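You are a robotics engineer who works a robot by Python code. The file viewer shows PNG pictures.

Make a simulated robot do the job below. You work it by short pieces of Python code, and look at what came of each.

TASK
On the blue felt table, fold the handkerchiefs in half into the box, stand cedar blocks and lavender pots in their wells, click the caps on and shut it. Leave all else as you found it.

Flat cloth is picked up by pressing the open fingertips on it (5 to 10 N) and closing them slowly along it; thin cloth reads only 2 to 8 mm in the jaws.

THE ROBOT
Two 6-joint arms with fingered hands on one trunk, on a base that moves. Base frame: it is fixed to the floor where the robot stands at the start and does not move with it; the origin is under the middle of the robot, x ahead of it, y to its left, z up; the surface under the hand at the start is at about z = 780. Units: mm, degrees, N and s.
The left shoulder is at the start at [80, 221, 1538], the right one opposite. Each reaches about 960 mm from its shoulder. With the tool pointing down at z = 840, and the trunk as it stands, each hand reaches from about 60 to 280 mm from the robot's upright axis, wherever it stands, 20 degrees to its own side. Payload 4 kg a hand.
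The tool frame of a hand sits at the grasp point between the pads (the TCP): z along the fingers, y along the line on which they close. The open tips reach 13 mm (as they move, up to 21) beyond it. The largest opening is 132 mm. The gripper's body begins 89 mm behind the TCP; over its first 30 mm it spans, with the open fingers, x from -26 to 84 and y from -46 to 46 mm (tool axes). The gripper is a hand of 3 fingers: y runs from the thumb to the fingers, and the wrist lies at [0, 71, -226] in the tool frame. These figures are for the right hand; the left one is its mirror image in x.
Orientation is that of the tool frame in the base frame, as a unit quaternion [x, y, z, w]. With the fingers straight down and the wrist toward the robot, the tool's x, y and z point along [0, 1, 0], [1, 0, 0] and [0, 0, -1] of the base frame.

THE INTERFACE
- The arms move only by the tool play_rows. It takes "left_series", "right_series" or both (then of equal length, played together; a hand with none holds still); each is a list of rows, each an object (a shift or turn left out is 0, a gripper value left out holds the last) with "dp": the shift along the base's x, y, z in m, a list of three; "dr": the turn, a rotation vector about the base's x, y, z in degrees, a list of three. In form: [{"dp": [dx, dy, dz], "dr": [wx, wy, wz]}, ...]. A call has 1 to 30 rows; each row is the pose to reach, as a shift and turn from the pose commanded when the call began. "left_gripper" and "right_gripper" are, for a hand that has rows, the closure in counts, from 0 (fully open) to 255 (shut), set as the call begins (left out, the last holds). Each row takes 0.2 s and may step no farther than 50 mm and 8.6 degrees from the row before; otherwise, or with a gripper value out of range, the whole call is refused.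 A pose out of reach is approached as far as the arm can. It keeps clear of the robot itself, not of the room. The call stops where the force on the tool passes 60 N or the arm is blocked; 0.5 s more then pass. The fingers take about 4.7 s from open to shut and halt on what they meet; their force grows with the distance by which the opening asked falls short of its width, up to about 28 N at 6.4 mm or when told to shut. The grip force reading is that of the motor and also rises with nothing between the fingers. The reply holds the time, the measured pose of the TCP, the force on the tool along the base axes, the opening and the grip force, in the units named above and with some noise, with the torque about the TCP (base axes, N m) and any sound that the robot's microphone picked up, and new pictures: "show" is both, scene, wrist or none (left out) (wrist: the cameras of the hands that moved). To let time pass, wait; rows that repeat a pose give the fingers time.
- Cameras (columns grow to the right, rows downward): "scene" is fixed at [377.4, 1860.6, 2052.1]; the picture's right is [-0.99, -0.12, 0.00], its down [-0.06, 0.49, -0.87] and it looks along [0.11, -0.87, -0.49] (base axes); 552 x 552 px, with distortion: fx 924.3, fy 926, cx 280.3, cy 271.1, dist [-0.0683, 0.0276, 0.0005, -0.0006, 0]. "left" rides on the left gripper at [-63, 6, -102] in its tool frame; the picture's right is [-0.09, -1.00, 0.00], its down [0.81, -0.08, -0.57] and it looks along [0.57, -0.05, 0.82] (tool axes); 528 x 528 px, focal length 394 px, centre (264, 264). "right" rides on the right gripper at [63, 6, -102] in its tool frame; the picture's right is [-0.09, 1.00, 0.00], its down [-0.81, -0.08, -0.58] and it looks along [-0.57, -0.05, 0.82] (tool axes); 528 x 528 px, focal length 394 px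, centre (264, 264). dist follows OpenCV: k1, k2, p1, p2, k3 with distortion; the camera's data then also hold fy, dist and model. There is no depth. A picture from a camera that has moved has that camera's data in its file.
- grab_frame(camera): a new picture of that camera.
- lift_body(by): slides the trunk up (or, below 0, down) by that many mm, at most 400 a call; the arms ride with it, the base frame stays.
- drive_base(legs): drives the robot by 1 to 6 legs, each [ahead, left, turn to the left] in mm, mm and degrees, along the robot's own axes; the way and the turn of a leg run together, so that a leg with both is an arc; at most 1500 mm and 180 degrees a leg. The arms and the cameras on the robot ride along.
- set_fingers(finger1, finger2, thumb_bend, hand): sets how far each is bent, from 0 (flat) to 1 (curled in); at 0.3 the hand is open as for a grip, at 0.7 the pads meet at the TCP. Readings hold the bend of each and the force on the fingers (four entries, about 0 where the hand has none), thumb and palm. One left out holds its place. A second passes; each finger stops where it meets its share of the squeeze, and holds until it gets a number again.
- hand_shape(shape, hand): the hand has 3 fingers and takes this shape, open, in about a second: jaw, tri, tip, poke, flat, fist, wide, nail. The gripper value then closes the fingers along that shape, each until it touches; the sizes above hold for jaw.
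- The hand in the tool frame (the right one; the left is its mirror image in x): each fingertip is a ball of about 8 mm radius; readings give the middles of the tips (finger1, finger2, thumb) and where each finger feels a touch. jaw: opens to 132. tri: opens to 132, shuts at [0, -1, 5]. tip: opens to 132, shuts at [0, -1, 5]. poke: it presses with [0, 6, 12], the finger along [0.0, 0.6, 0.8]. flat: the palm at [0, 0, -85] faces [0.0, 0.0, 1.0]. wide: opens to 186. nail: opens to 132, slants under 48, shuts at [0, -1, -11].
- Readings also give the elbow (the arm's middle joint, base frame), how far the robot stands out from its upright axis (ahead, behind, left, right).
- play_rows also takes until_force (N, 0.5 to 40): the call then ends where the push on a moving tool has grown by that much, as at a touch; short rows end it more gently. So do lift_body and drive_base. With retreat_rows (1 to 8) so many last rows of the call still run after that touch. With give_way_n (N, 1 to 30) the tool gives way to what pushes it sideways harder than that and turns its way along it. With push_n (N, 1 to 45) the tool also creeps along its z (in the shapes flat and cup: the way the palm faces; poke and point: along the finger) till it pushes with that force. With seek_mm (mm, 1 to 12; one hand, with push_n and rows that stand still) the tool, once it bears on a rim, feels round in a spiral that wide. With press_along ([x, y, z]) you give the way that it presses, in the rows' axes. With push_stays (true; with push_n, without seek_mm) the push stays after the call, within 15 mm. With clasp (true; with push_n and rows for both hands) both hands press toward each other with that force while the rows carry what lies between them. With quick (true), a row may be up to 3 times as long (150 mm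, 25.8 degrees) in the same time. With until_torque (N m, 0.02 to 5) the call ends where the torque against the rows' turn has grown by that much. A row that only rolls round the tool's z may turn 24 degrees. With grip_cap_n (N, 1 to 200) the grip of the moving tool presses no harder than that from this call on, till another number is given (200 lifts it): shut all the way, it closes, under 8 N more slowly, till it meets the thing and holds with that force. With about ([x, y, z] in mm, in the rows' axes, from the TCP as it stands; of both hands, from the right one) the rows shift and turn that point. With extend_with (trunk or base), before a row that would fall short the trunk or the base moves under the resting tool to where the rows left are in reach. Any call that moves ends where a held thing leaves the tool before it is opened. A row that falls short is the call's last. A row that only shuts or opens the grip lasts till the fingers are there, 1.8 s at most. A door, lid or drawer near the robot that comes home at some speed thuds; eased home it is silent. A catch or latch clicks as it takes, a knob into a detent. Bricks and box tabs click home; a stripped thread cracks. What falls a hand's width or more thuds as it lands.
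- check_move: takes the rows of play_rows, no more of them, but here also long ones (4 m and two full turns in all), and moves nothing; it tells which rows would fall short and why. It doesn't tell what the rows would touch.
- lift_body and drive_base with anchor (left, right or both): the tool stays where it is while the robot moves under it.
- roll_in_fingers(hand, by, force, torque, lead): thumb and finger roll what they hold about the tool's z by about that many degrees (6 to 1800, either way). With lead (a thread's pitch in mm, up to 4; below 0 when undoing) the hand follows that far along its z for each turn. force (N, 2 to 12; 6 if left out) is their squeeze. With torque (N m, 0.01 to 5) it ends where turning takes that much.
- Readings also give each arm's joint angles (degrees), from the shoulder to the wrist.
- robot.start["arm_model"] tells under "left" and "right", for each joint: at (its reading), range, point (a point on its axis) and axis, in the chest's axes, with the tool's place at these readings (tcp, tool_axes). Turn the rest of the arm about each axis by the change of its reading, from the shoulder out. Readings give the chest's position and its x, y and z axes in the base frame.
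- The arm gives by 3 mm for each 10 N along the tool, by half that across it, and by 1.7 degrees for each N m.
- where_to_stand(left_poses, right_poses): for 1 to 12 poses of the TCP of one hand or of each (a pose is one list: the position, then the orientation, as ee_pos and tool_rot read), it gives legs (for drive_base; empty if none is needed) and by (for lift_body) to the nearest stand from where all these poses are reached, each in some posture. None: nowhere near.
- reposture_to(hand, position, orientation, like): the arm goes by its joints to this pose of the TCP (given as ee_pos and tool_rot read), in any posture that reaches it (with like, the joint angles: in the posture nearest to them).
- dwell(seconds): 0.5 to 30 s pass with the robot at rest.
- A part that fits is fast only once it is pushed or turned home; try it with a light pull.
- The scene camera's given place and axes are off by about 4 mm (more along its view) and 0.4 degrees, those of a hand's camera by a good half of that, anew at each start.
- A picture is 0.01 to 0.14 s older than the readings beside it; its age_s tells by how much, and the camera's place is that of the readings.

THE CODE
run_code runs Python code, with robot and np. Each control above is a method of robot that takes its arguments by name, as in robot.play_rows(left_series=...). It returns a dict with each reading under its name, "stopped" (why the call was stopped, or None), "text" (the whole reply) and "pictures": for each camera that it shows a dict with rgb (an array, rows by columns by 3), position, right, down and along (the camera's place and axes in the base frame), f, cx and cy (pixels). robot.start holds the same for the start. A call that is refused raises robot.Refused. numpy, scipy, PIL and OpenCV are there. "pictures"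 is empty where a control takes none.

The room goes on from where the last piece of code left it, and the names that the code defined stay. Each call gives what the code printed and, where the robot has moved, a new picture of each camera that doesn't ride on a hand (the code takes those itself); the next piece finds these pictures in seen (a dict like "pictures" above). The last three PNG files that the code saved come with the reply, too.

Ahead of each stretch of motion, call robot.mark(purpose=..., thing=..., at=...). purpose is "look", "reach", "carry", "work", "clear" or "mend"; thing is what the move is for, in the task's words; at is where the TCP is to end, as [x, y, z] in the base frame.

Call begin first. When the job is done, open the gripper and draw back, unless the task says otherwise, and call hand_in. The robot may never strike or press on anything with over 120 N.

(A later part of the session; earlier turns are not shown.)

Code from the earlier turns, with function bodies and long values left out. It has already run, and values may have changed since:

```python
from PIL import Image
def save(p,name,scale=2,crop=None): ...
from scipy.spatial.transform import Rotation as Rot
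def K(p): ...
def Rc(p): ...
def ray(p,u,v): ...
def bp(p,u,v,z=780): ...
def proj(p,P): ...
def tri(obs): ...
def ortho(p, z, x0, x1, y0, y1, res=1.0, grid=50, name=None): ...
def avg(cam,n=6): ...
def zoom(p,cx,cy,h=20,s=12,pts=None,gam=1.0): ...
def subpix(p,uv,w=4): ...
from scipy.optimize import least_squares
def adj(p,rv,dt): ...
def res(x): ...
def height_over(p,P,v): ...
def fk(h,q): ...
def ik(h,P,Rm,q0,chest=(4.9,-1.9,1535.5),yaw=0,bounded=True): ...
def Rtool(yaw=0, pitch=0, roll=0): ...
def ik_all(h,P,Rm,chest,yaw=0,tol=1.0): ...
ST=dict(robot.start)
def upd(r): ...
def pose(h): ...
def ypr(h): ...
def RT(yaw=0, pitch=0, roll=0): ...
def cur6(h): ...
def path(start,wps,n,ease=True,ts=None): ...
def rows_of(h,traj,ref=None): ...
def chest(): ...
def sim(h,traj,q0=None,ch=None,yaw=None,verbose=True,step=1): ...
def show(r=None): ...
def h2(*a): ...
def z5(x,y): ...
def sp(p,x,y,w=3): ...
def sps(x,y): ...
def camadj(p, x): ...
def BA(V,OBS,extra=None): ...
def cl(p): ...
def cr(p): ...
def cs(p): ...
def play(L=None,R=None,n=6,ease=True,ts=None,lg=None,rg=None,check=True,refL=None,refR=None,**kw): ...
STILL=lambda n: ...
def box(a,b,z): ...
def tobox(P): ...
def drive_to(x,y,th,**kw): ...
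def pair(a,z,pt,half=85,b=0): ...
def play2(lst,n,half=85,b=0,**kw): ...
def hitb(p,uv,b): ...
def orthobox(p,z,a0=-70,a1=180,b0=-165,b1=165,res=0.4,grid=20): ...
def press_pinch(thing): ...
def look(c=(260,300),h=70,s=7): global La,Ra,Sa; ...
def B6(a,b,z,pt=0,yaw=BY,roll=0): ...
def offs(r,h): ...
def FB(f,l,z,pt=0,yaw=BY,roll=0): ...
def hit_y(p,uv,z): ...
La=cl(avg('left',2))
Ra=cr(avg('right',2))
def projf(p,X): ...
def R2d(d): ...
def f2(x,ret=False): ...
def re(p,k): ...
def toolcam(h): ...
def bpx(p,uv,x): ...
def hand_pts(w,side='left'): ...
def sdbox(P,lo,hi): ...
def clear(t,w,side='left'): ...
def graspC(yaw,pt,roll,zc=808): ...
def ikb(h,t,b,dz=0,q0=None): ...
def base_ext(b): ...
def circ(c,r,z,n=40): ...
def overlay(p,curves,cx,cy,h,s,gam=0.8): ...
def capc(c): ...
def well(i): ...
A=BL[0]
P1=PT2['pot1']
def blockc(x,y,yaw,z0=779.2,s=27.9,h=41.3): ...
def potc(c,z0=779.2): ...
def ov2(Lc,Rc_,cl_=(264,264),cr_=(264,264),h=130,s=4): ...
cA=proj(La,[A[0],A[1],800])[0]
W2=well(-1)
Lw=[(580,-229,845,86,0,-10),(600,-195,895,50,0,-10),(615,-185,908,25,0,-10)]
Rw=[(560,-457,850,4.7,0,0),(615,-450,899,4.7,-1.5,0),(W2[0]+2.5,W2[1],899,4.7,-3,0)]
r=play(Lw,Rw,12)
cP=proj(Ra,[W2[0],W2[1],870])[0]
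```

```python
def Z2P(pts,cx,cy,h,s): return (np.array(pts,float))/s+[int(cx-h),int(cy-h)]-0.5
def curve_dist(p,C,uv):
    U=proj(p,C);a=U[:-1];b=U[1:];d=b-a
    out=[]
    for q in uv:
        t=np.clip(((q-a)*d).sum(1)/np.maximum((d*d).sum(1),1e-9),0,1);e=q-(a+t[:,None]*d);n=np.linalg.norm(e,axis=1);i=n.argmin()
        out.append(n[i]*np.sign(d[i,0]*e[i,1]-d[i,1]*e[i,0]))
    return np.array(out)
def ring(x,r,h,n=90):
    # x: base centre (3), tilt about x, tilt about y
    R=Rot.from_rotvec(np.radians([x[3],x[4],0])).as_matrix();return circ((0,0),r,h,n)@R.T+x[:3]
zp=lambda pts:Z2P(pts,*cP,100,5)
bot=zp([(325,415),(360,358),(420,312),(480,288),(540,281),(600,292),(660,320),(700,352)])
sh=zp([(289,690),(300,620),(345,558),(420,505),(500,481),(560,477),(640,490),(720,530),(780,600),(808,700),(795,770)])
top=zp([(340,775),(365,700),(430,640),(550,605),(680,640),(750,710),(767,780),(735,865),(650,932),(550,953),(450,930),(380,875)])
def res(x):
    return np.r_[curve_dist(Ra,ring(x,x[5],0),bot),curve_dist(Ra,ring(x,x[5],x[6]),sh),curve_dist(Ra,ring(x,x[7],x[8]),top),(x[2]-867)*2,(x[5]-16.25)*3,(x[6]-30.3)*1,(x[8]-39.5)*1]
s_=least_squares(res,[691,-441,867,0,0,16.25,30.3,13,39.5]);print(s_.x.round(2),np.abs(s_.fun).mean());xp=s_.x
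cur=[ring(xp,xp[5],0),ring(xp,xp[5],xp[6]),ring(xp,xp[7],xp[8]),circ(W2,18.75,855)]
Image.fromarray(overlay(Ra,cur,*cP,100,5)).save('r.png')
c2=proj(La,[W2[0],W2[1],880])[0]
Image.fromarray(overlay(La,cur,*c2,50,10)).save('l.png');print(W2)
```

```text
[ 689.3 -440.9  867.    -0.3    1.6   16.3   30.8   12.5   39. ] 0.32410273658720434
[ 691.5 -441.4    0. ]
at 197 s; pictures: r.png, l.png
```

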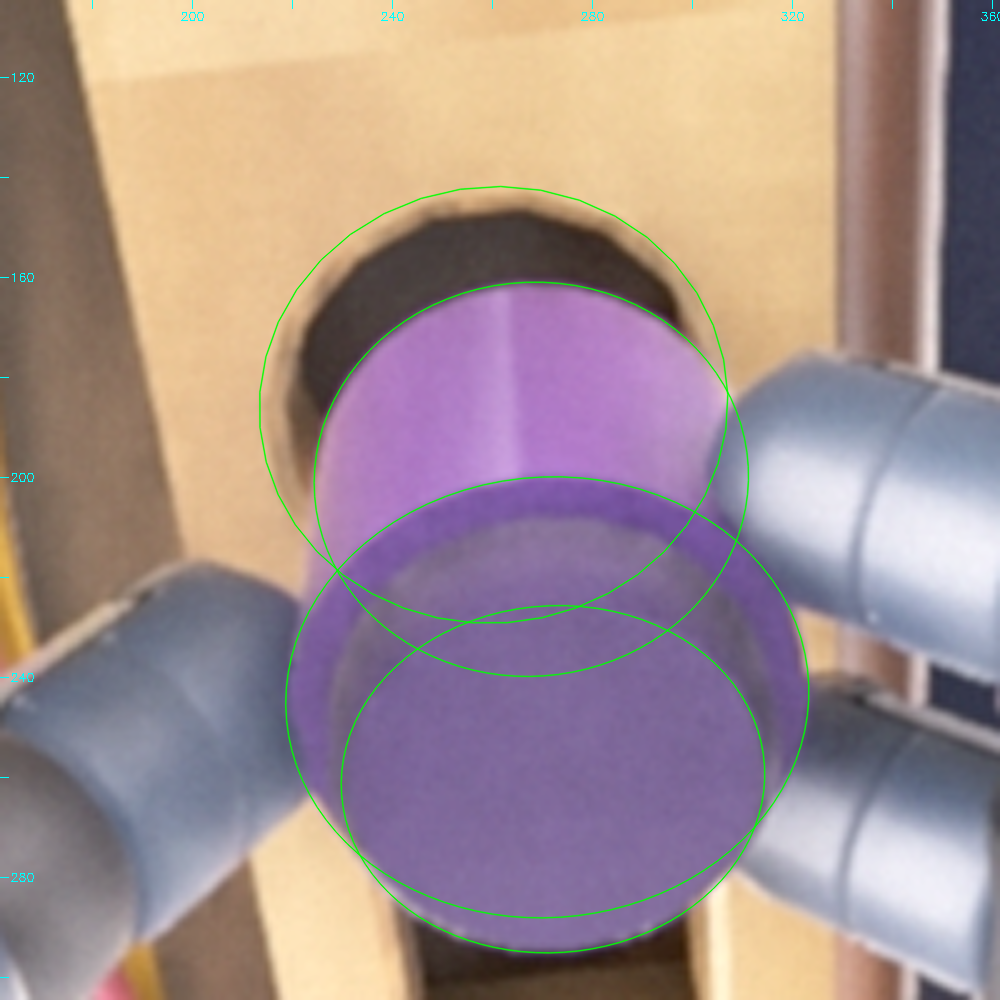

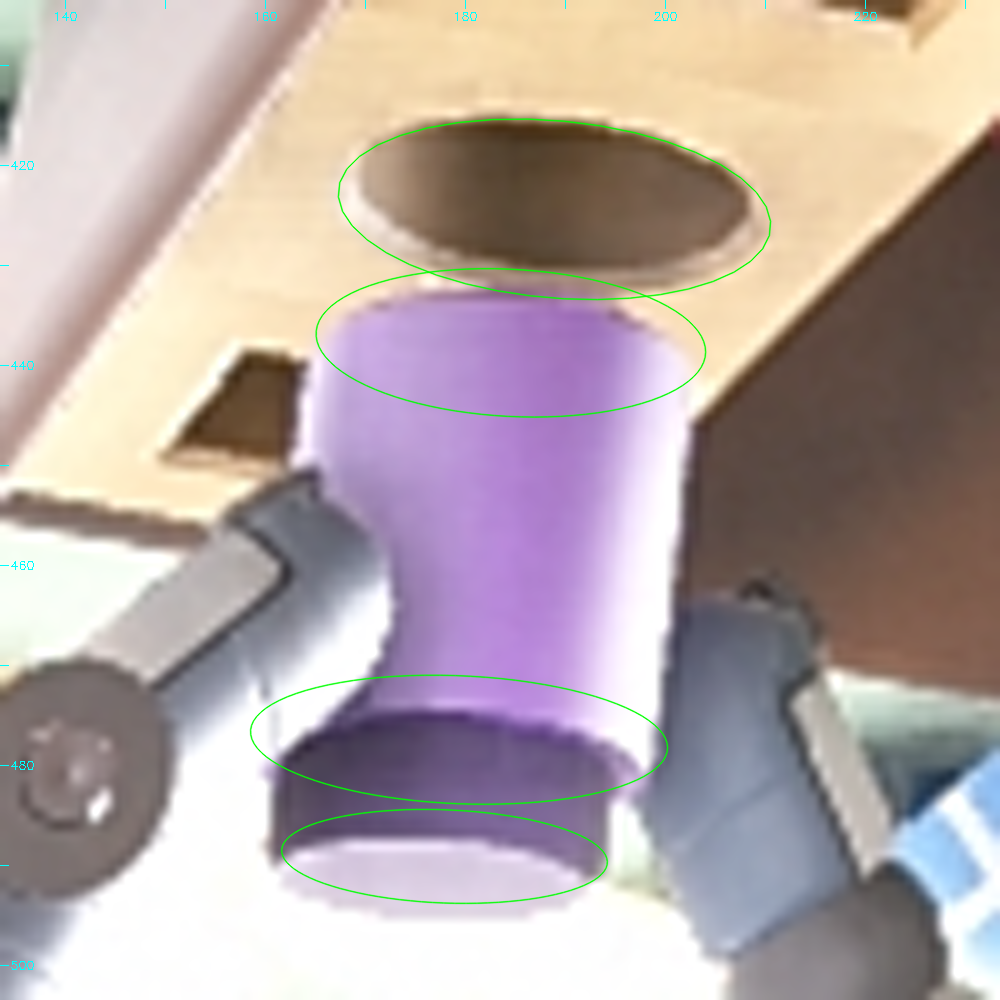

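```python
robot.mark(purpose='carry',thing='lavender pot',at=[695.3,-441.0,871.8])
r=play(None,[(695.3,-441.0,891,4.7,-1.6,0),(695.3,-441.0,871.8,4.7,-1.6,0)],5,ease=False,ts=[0,2,5],until_force=5);show(r)
look()
```

```text
stopped: None t 198.4 base [83.6, -443.3, 5.4] chest [85.3, -442.0, 1298.0]
left [ 614.8 -184.9  907.8   25.3   -0.3  -10.1] F [0.0, 0.5, 0.3] w 27.0 gf 12.1 ff [4.8, 5.2, 0.1, 0.0, 10.1, 0.1] 
   tips [[-12.4, 20.4, 4.2], [11.6, 20.3, 5.2], [0.3, -20.0, 2.8]] q [-0.3, 11.1, 0.0, 119.7, -5.4, -90.1, -158.2]
right [ 695.6 -441.1  871.8    4.7   -1.6    0.1] F [0.5, 0.5, 0.0] w 23.2 gf 11.8 ff [6.3, 5.3, 0.0, 0.1, 11.0, 0.0] 
   tips [[12.6, 22.2, 5.1], [-12.4, 21.5, 4.8], [-0.4, -18.6, 4.1]] q [-19.5, 22.0, 0.0, 97.6, -12.4, -83.0, -162.3]
['left_touch: [[-12.5, 13.6, 4.4], [11.0, 13.6, 5.2], [0.0, -13.8, 3.0]]', 'right_touch: [[8.9, 15.9, 4.8], [-9.5, 15.8, 4.7], [1.6, -12.5, 5.4]]', "right joints allow a turn about the tool's z of: [70.0, -10.0]", 'stops so far: 1']
at 198 s; pictures: scene, l.png, r.png, s.png
```

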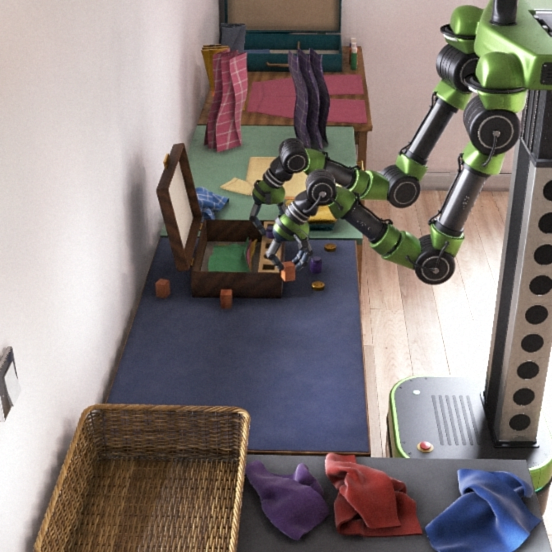

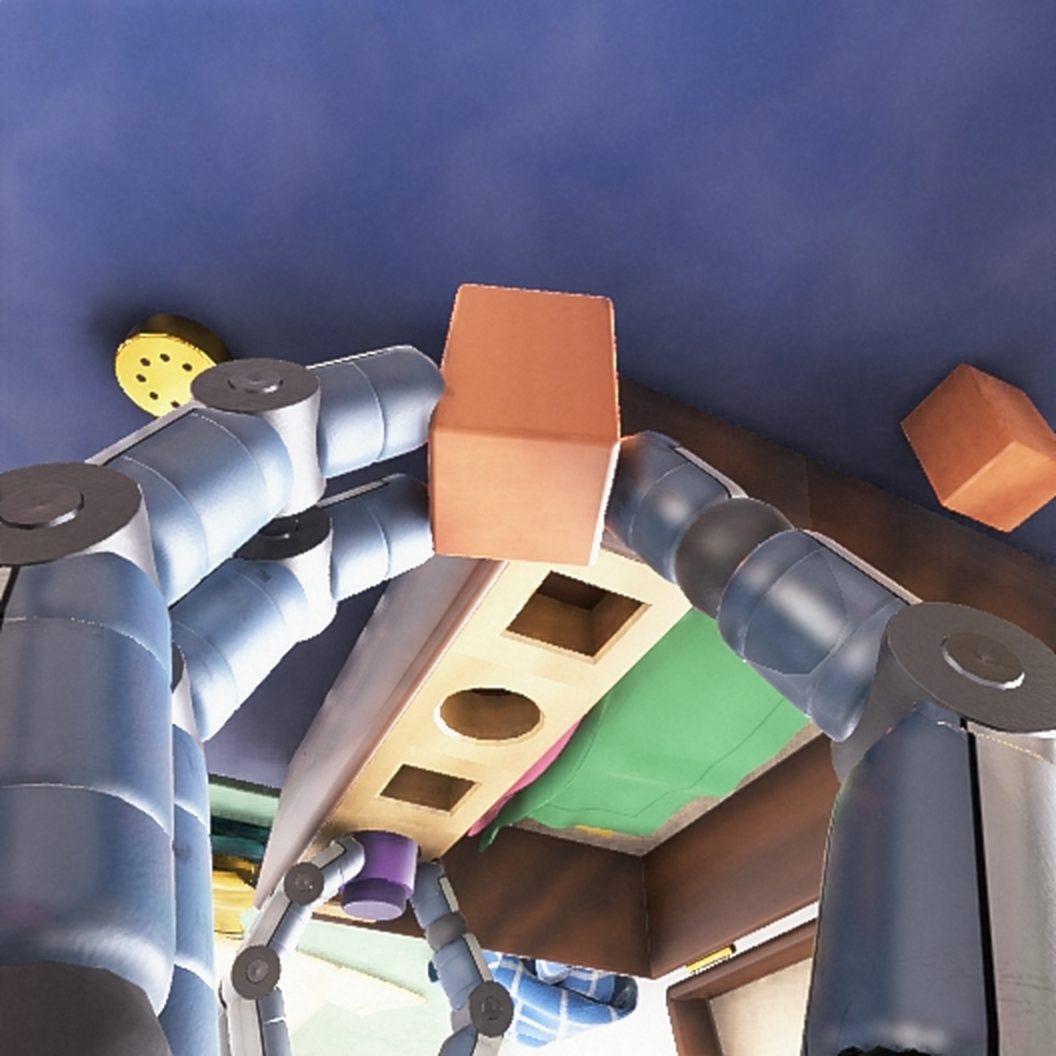

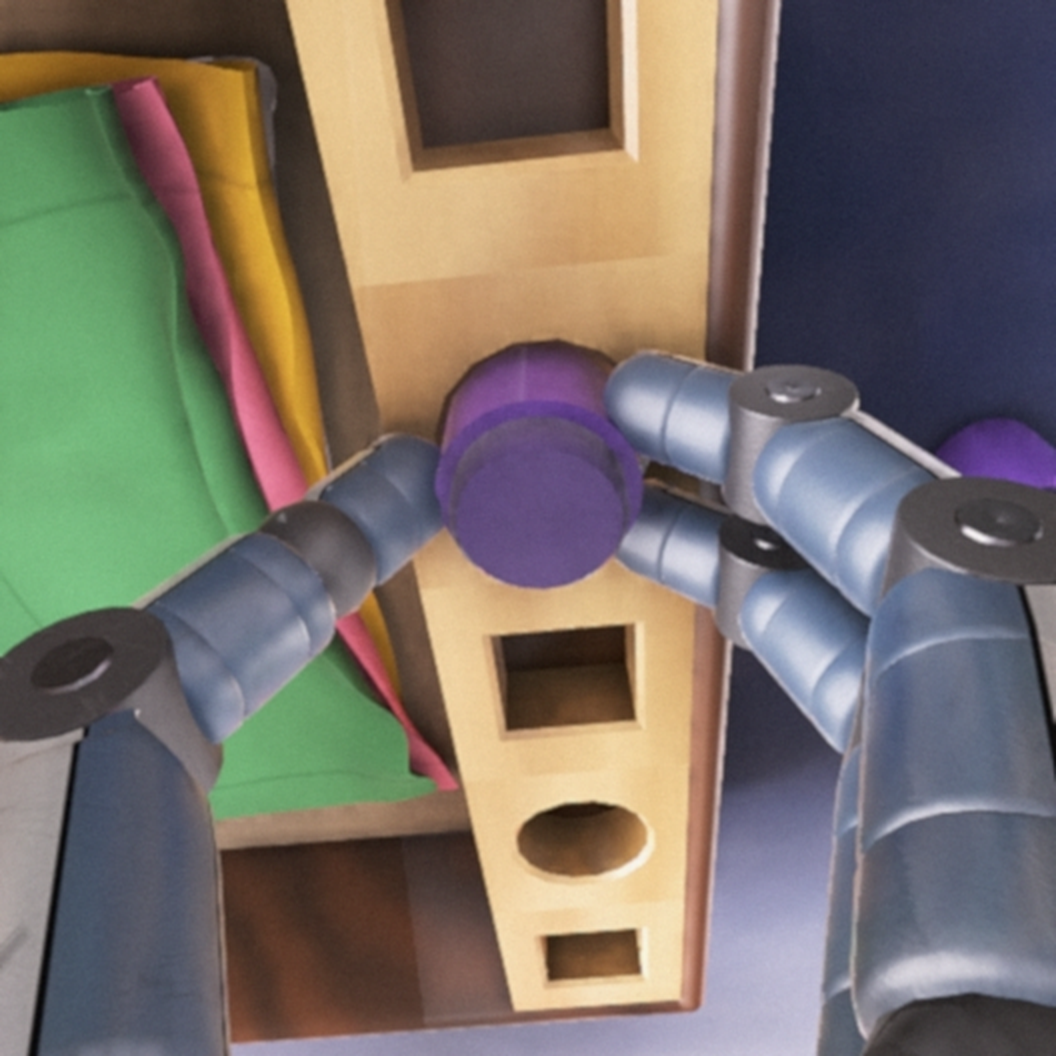

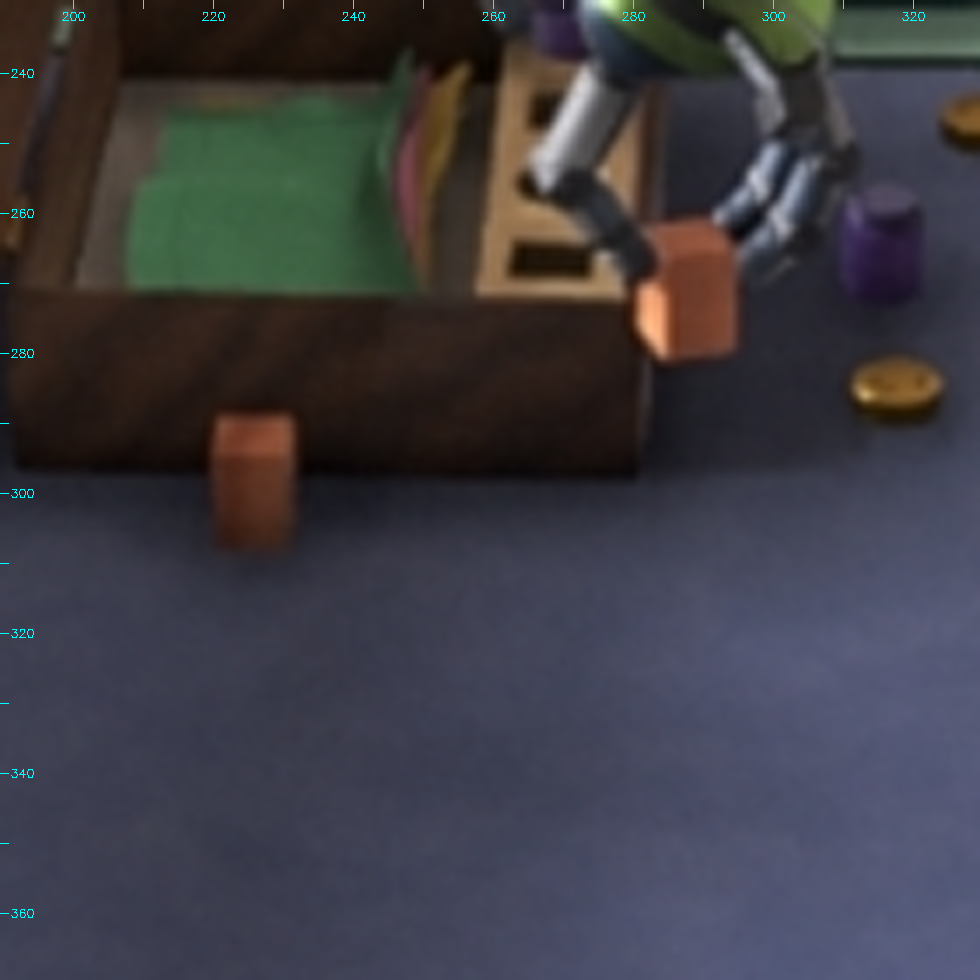

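```python
robot.mark(purpose='clear',thing='lavender pot',at=[695.,-441.,876.])
c=cur6('right')
r=play(None,[tuple(c+[0,0,0.5,0,0,0]),tuple(c+[0,0,2,0,0,0])],2,ease=False,ts=[0,1,2],rg=156);show(r)
P2=np.array([560.8,-387.8])
robot.mark(purpose='reach',thing='lavender pot',at=[float(P2[0]+1),float(P2[1]),850.])
Rw=[(692,-440,896,4.7,-1,0),(640,-420,903,4.7,0,0),(575,-393,885,4.7,0,0),(P2[0]+1,P2[1],852,4.7,0,0)]
tr=path(cur6('right'),Rw,9);print([min(clear(t,50,'right').values()) for t in tr])
r=play(None,Rw,9);show(r)
look()
def potc(c,z0=779.2): return [circ(c,16.3,z0),circ(c,16.3,z0+30.8),circ(c,12.5,z0+39)]
cP=proj(Ra,[P2[0],P2[1],800])[0]
ov2(None,potc(P2),None,cP,100,5)
c2=proj(La,[W2[0],W2[1],865])[0]
Image.fromarray(overlay(La,potc(W2,835)[1:],*c2,50,10)).save('l.png')
```

```text
stopped: None t 200.0 base [83.6, -443.3, 5.4] chest [85.4, -442.0, 1298.0]
left [ 614.8 -184.9  907.6   25.3   -0.3  -10.1] F [0.1, 0.2, 0.1] w 27.0 gf 12.3 ff [4.4, 5.8, 0.0, 0.1, 10.1, 0.1] 
   tips [[-12.4, 20.4, 4.2], [11.5, 18.5, 5.2], [0.2, -21.6, 3.0]] q [-0.3, 11.1, 0.0, 119.6, -5.4, -90.1, -158.2]
right [ 695.5 -440.4  873.1    4.7   -1.6    0.1] F [0.2, 0.6, -0.2] w 50.8 gf 0.0 ff [0.0, 0.0, 0.1, 0.0, 0.0, 0.1] 
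   tips [[12.6, 32.8, 6.2], [-11.7, 33.1, 5.5], [-0.2, -35.5, 4.2]] q [-19.5, 22.1, 0.0, 97.7, -12.5, -83.2, -162.3]
['left_touch: [[-12.3, 13.2, 2.7], [10.9, 13.3, 4.0], [-0.2, -13.8, 3.4]]', "right joints allow a turn about the tool's z of: [70.0, -10.0]", 'stops so far: 1']
[np.float64(18.5), np.float64(26.5), np.float64(30.2), np.float64(31.5), np.float64(29.0), np.float64(33.0), np.float64(39.4), np.float64(39.8), np.float64(36.3)]
stopped: None t 202.3 base [83.6, -443.3, 5.4] chest [84.8, -441.9, 1298.0]
left [ 614.9 -184.8  907.6   25.3   -0.3  -10.1] F [0.2, 0.3, 0.3] w 27.0 gf 12.1 ff [4.4, 5.7, 0.0, 0.0, 10.2, 0.0] 
   tips [[-12.4, 20.4, 4.2], [11.5, 18.5, 5.2], [0.2, -21.6, 3.0]] q [-0.3, 11.1, 0.0, 119.5, -5.4, -90.1, -158.2]
right [ 562.  -387.9  852.9    4.8    0.     0.2] F [0.4, 0.7, 0.1] w 50.8 gf 0.0 ff [0.0, 0.1, 0.0, 0.1, 0.0, 0.0] 
   tips [[12.6, 32.8, 6.2], [-11.7, 33.1, 5.5], [-0.2, -35.5, 4.2]] q [-34.8, 8.2, 0.0, 113.5, -21.9, -87.4, -150.3]
['left_touch: [[-12.2, 14.1, 4.0], [11.2, 14.2, 4.6], [0.7, -13.6, 1.9]]', "right joints allow a turn about the tool's z of: [50.0, -20.0]", 'stops so far: 1']
at 202 s; pictures: scene, s.png, r.png, l.png
```

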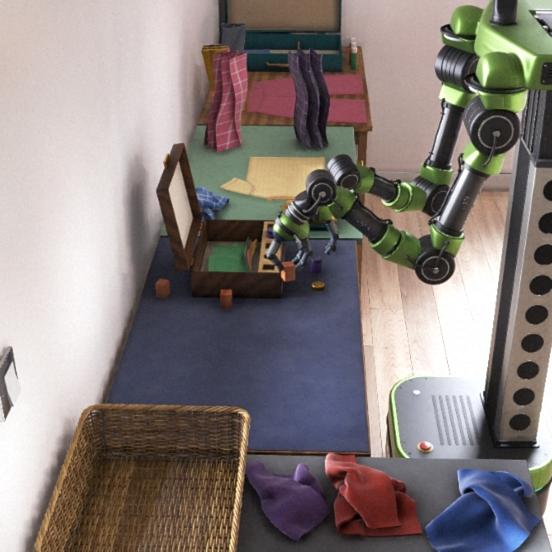

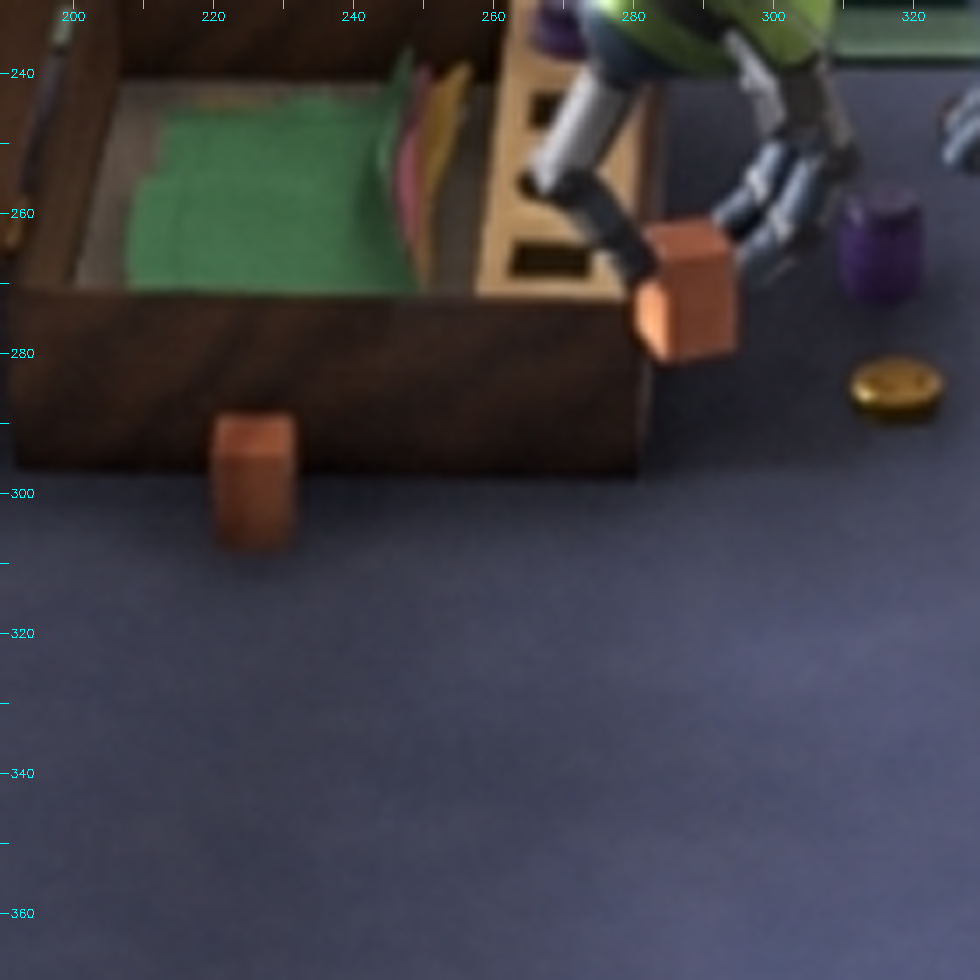

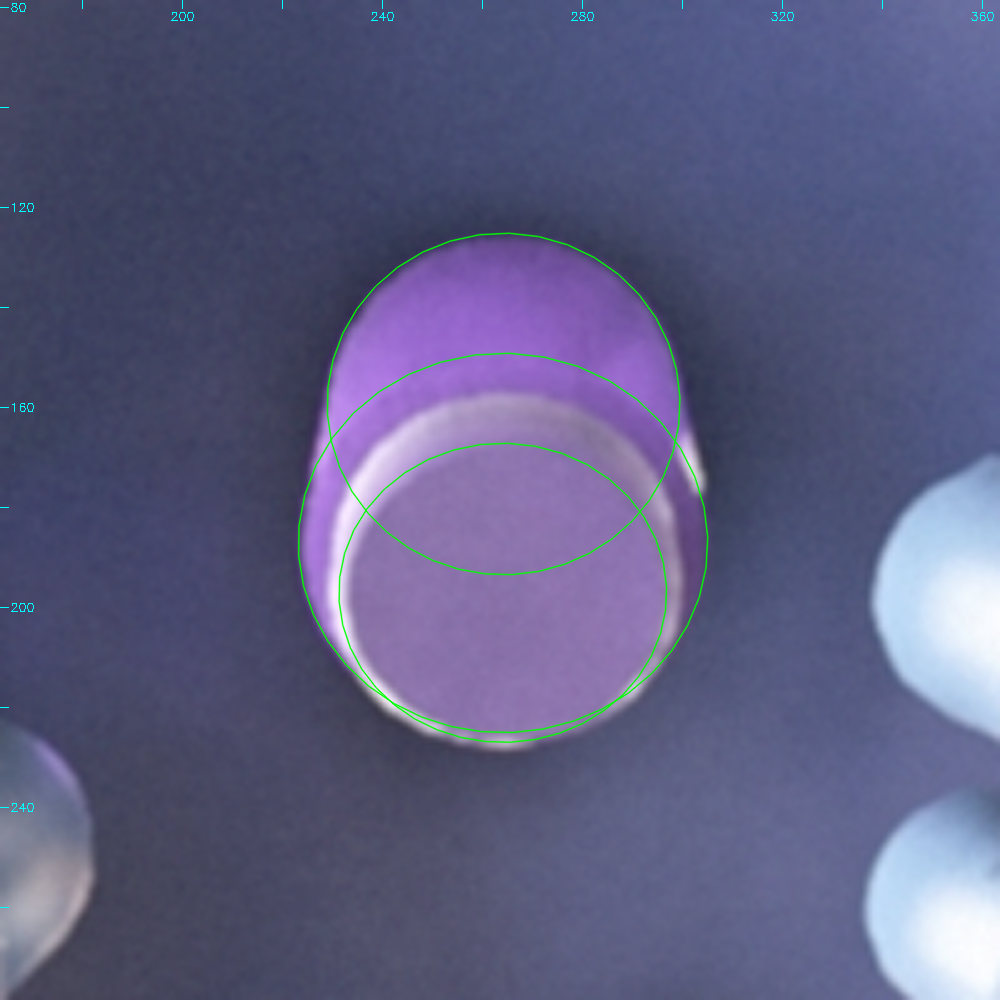

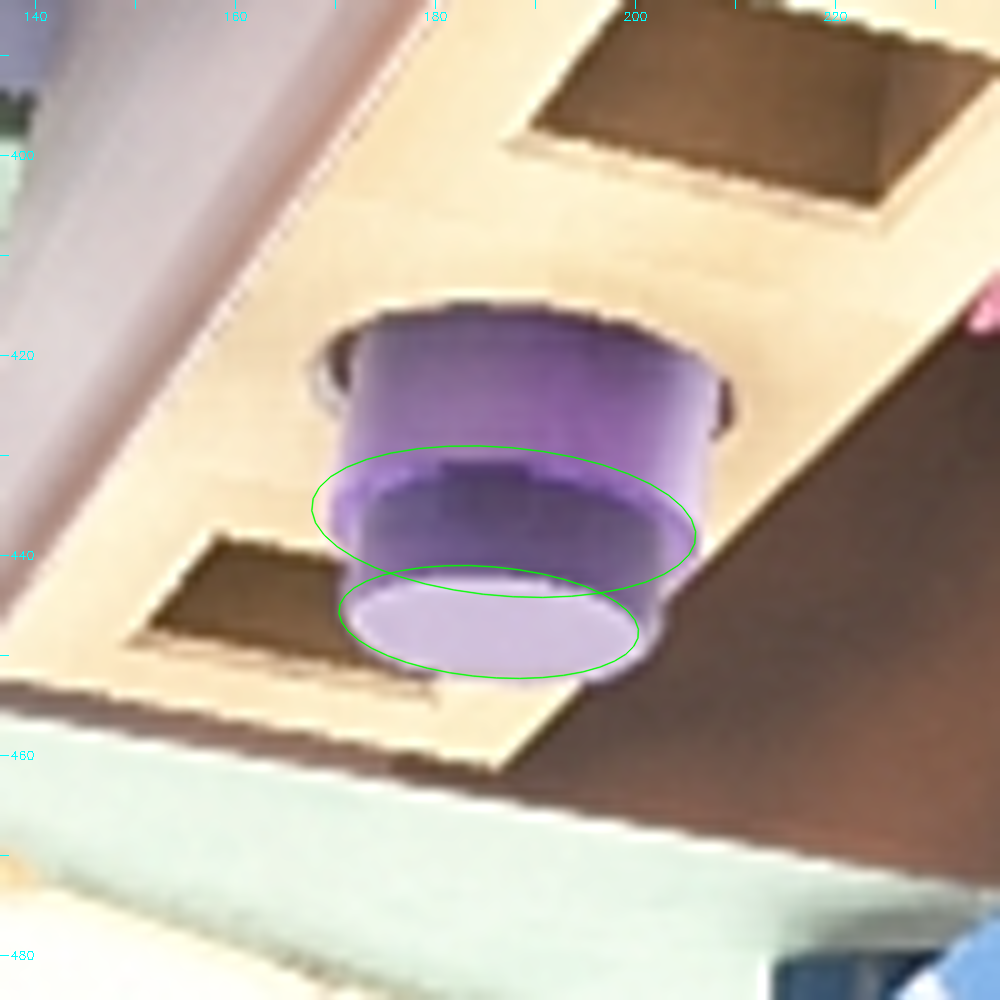

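```python
robot.mark(purpose='reach',thing='lavender pot',at=[563.8,-387.4,811.])
r=play(None,[(563.8,-387.4,810.8,4.7,0,0)],4)
r=upd(robot.play_rows(right_series=STILL(1),right_gripper=255,grip_cap_n=12));show(r)
W4=well(1)
assert 20<ST['right_gripper_width']<30
Rw=[(567,-386,850,4.7,0,0),(612,-355,899,4.7,-0.5,0),(W4[0]+3.5,W4[1]+0.5,897,4.7,-1,0)]
robot.mark(purpose='carry',thing='lavender pot',at=[float(W4[0]+3.5),float(W4[1]),897.])
tr=path(cur6('right'),Rw,9);print(tr.round(1))
def hand_world(h,t,w):
    H=hand_pts(w,h);return np.array(t[:3])+H[:,:3]@RT(*t[3:]).T,H[:,3]
def handgap(tl,tr_,wl=28,wr=24):
    a,ra=hand_world('left',tl,wl);b,rb=hand_world('right',tr_,wr)
    return (np.linalg.norm(a[:,None]-b[None],axis=2)-ra[:,None]-rb[None]).min()
print([round(handgap(cur6('left'),t)) for t in tr])
```

```text
stopped: None t 205.6 base [83.6, -443.3, 5.4] chest [84.8, -441.9, 1298.0]
left [ 614.8 -184.8  907.6   25.3   -0.3  -10.1] F [0.1, 0.3, 0.0] w 27.0 gf 11.6 ff [4.4, 5.8, 0.1, 0.0, 10.1, 0.1] 
   tips [[-12.4, 20.4, 4.2], [11.5, 18.5, 5.2], [0.2, -21.6, 3.0]] q [-0.3, 11.1, 0.0, 119.5, -5.4, -90.1, -158.2]
right [ 564.2 -387.3  810.4    4.8    0.     0.2] F [0.5, 0.3, 0.3] w 24.0 gf 8.0 ff [5.3, 3.9, 0.1, 0.1, 9.1, 0.0] 
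   tips [[11.8, 19.8, 5.7], [-12.0, 19.5, 4.8], [0.1, -20.5, 3.8]] q [-34.7, 6.1, 0.0, 108.5, -22.1, -80.7, -147.7]
['left_mean force: [0.07, 0.39, 0.13]', 'left_touch: [[-12.2, 13.8, 3.6], [11.0, 13.5, 3.5], [-0.4, -14.6, 3.2]]', 'right_mean force: [0.48, 0.2, 0.36]', 'right_touch: [[8.3, 14.9, 5.1], [-7.5, 15.7, 4.2], [0.4, -14.7, 4.1]]', "right joints allow a turn about the tool's z of: [60.0, -20.0]", 'stops so far: 1']
[[ 564.7 -387.1  826.9    4.7    0.     0.1]
 [ 566.5 -386.3  845.9    4.7    0.     0. ]
 [ 572.8 -382.   866.1    4.7   -0.1    0. ]
 [ 589.2 -370.   887.5    4.7   -0.3    0. ]
 [ 609.7 -356.3  898.9    4.7   -0.5    0. ]
 [ 629.7 -345.6  899.     4.7   -0.6    0. ]
 [ 650.3 -335.8  898.6    4.7   -0.8    0. ]
 [ 669.4 -327.7  897.9    4.7   -0.9    0. ]
 [ 685.3 -321.3  897.     4.7   -1.     0. ]]
[98, 89, 77, 58, 40, 30, 25, 25, 28]
at 206 s; pictures: scene
```

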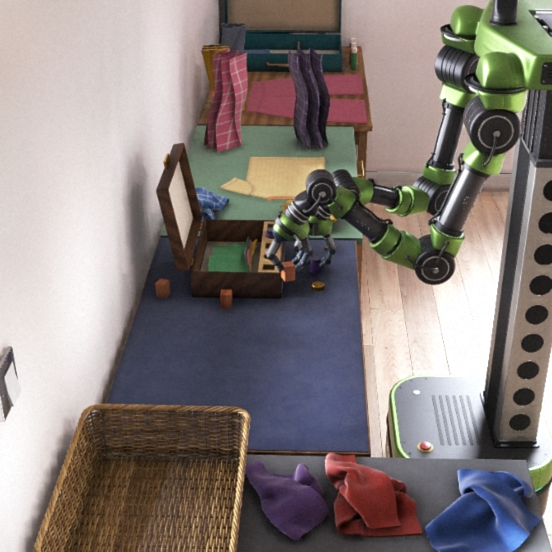

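```python
r=play(None,Rw,9);show(r)
look()
cP=proj(Ra,[W4[0],W4[1],870])[0]
def inhand(h,p_tool,R_tool=np.eye(3)):
    P,R=pose(h);return P+R@p_tool,R@R_tool
c=cur6('right');x0=np.r_[pose('right')[0]+pose('right')[1]@np.array([0,3,31.2]),0,1];print(x0,W4)
cur=[ring(x0,16.3,0),ring(x0,16.3,30.8),ring(x0,12.5,39),circ(W4,18.75,855),circ(W4,17.15,853.4)]
Image.fromarray(overlay(Ra,cur,*cP,100,5)).save('r.png')
c2=proj(La,[W4[0],W4[1],880])[0]
Image.fromarray(overlay(La,cur,*c2,62,8)).save('l.png')
```

```text
stopped: None t 208.2 base [83.6, -443.3, 5.4] chest [85.4, -441.5, 1298.0]
left [ 614.7 -184.6  907.6   25.3   -0.3  -10.1] F [0.0, 0.3, 0.0] w 27.0 gf 11.7 ff [4.4, 5.9, 0.0, 0.0, 10.2, 0.0] 
   tips [[-12.4, 20.4, 4.2], [11.5, 18.5, 5.2], [0.2, -21.6, 3.0]] q [-0.3, 11.0, 0.0, 119.7, -5.4, -90.1, -158.2]
right [ 685.1 -321.   897.6    4.8   -0.8   -0.6] F [0.0, -0.1, -0.7] w 23.0 gf 8.7 ff [5.4, 3.9, 0.1, 0.1, 8.6, 0.0] 
   tips [[11.7, 19.0, 5.9], [-12.0, 19.5, 4.8], [0.1, -20.5, 3.8]] q [-31.9, 30.8, 0.0, 87.7, -20.4, -84.5, -152.0]
['left_touch: [[-12.4, 13.7, 3.6], [11.4, 14.4, 4.8], [-0.3, -14.2, 2.8]]', 'right_touch: [[7.5, 15.3, 5.6], [-8.2, 15.4, 5.0], [0.7, -13.9, 4.4]]', "right joints allow a turn about the tool's z of: [70.0, -20.0]", 'stops so far: 1']
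[ 681.7 -321.6  866.4    0.     1. ] [ 681.8 -321.8    0. ]
at 208 s; pictures: scene, s.png, r.png, l.png
```

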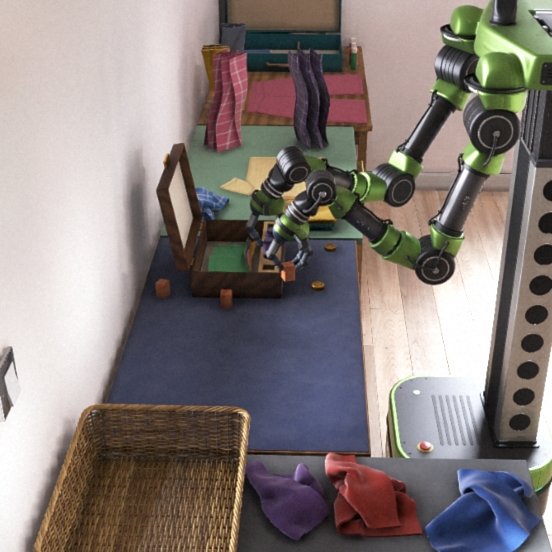

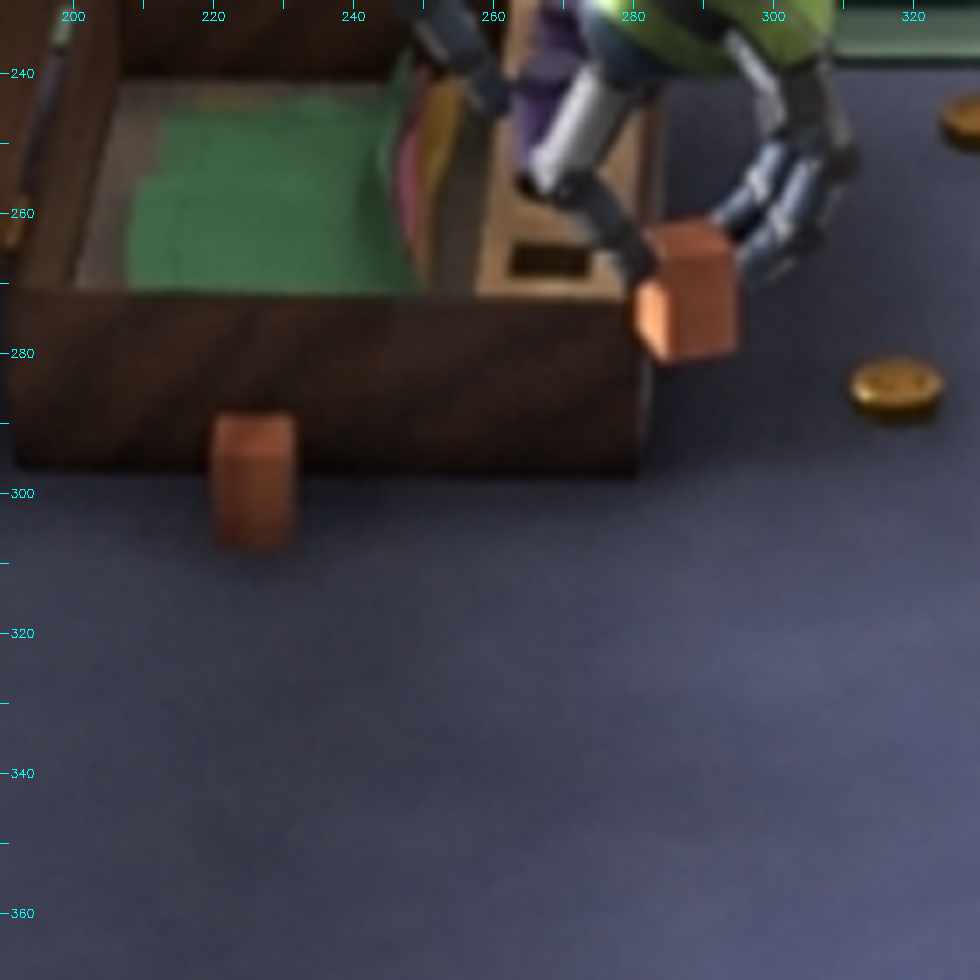

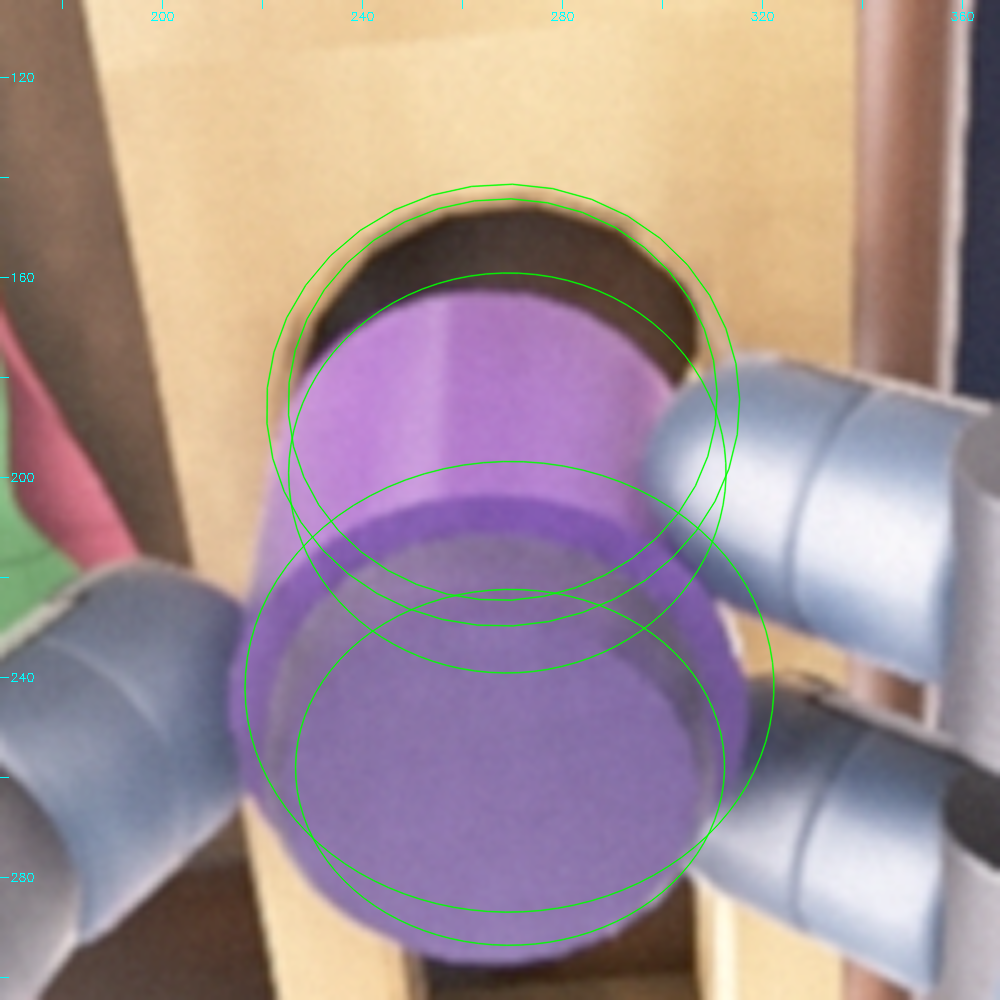

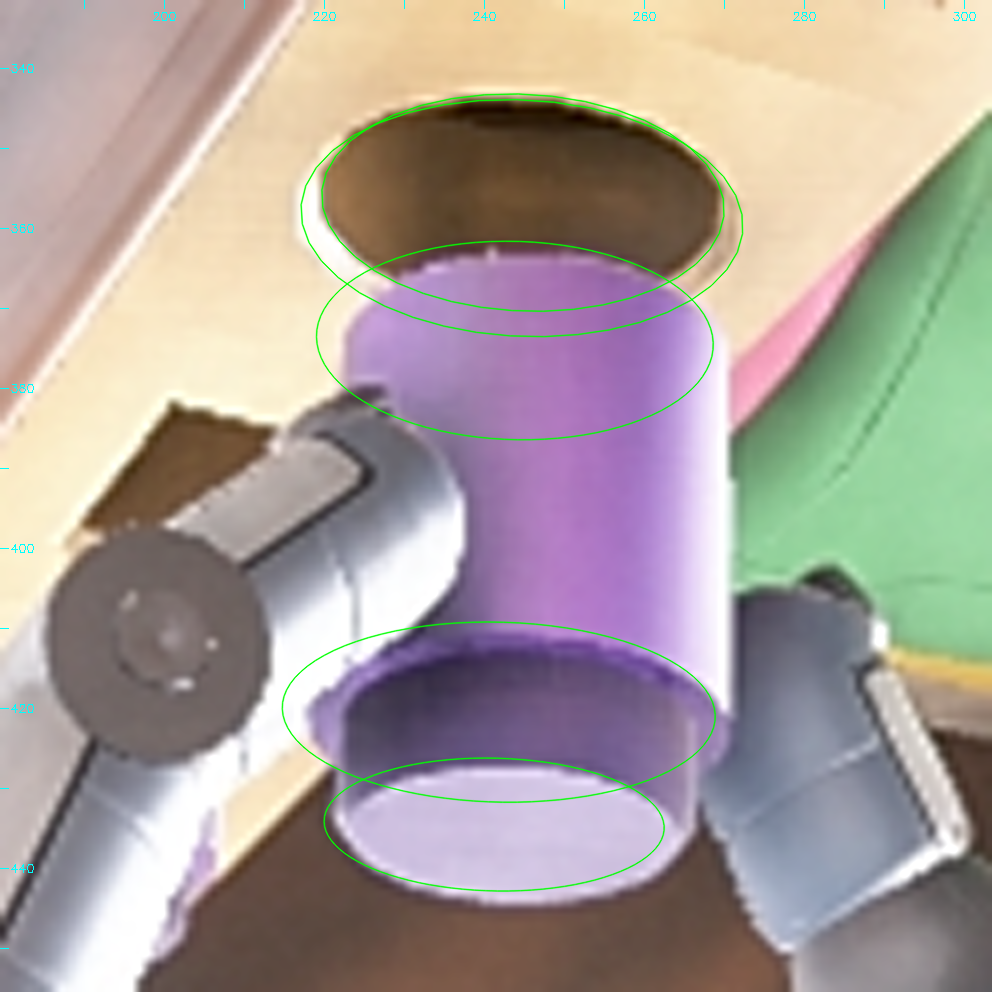

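```python
robot.mark(purpose='carry',thing='lavender pot',at=[683.5,-321.6,871.5])
r=play(None,[(683.5,-321.6,891,4.7,-0.5,-0.3),(683.5,-321.6,871.5,4.7,-0.5,-0.3)],5,ease=False,ts=[0,1.5,5],until_force=5);show(r)
look()
Image.fromarray(zoom(La,*c2,62,8)).save('l.png')
```

```text
stopped: None t 209.8 base [83.6, -443.3, 5.4] chest [85.4, -441.5, 1298.0]
left [ 614.8 -184.5  907.5   25.3   -0.3  -10.1] F [0.1, 0.5, 0.1] w 27.0 gf 12.2 ff [4.4, 5.8, 0.0, 0.0, 10.2, 0.1] 
   tips [[-12.4, 20.4, 4.2], [11.5, 18.5, 5.2], [0.2, -21.6, 3.0]] q [-0.3, 11.1, 0.0, 119.7, -5.4, -90.1, -158.2]
right [ 683.4 -321.4  871.4    4.3   -0.4   -0.1] F [0.6, 0.6, -0.3] w 23.5 gf 8.4 ff [5.4, 3.9, 0.1, 0.1, 8.9, 0.0] 
   tips [[11.7, 19.0, 5.9], [-12.0, 19.5, 4.8], [0.1, -20.5, 3.8]] q [-31.9, 28.8, 0.0, 86.3, -20.7, -81.0, -150.0]
['left_touch: [[-12.7, 14.0, 4.2], [11.1, 14.2, 4.6], [-0.2, -13.7, 2.5]]', 'right_touch: [[8.4, 15.3, 4.2], [-8.1, 15.6, 4.3], [-0.1, -13.3, 4.2]]', "right joints allow a turn about the tool's z of: [70.0, -20.0]", 'stops so far: 1']
at 210 s; pictures: scene, r.png, s.png, l.png
```

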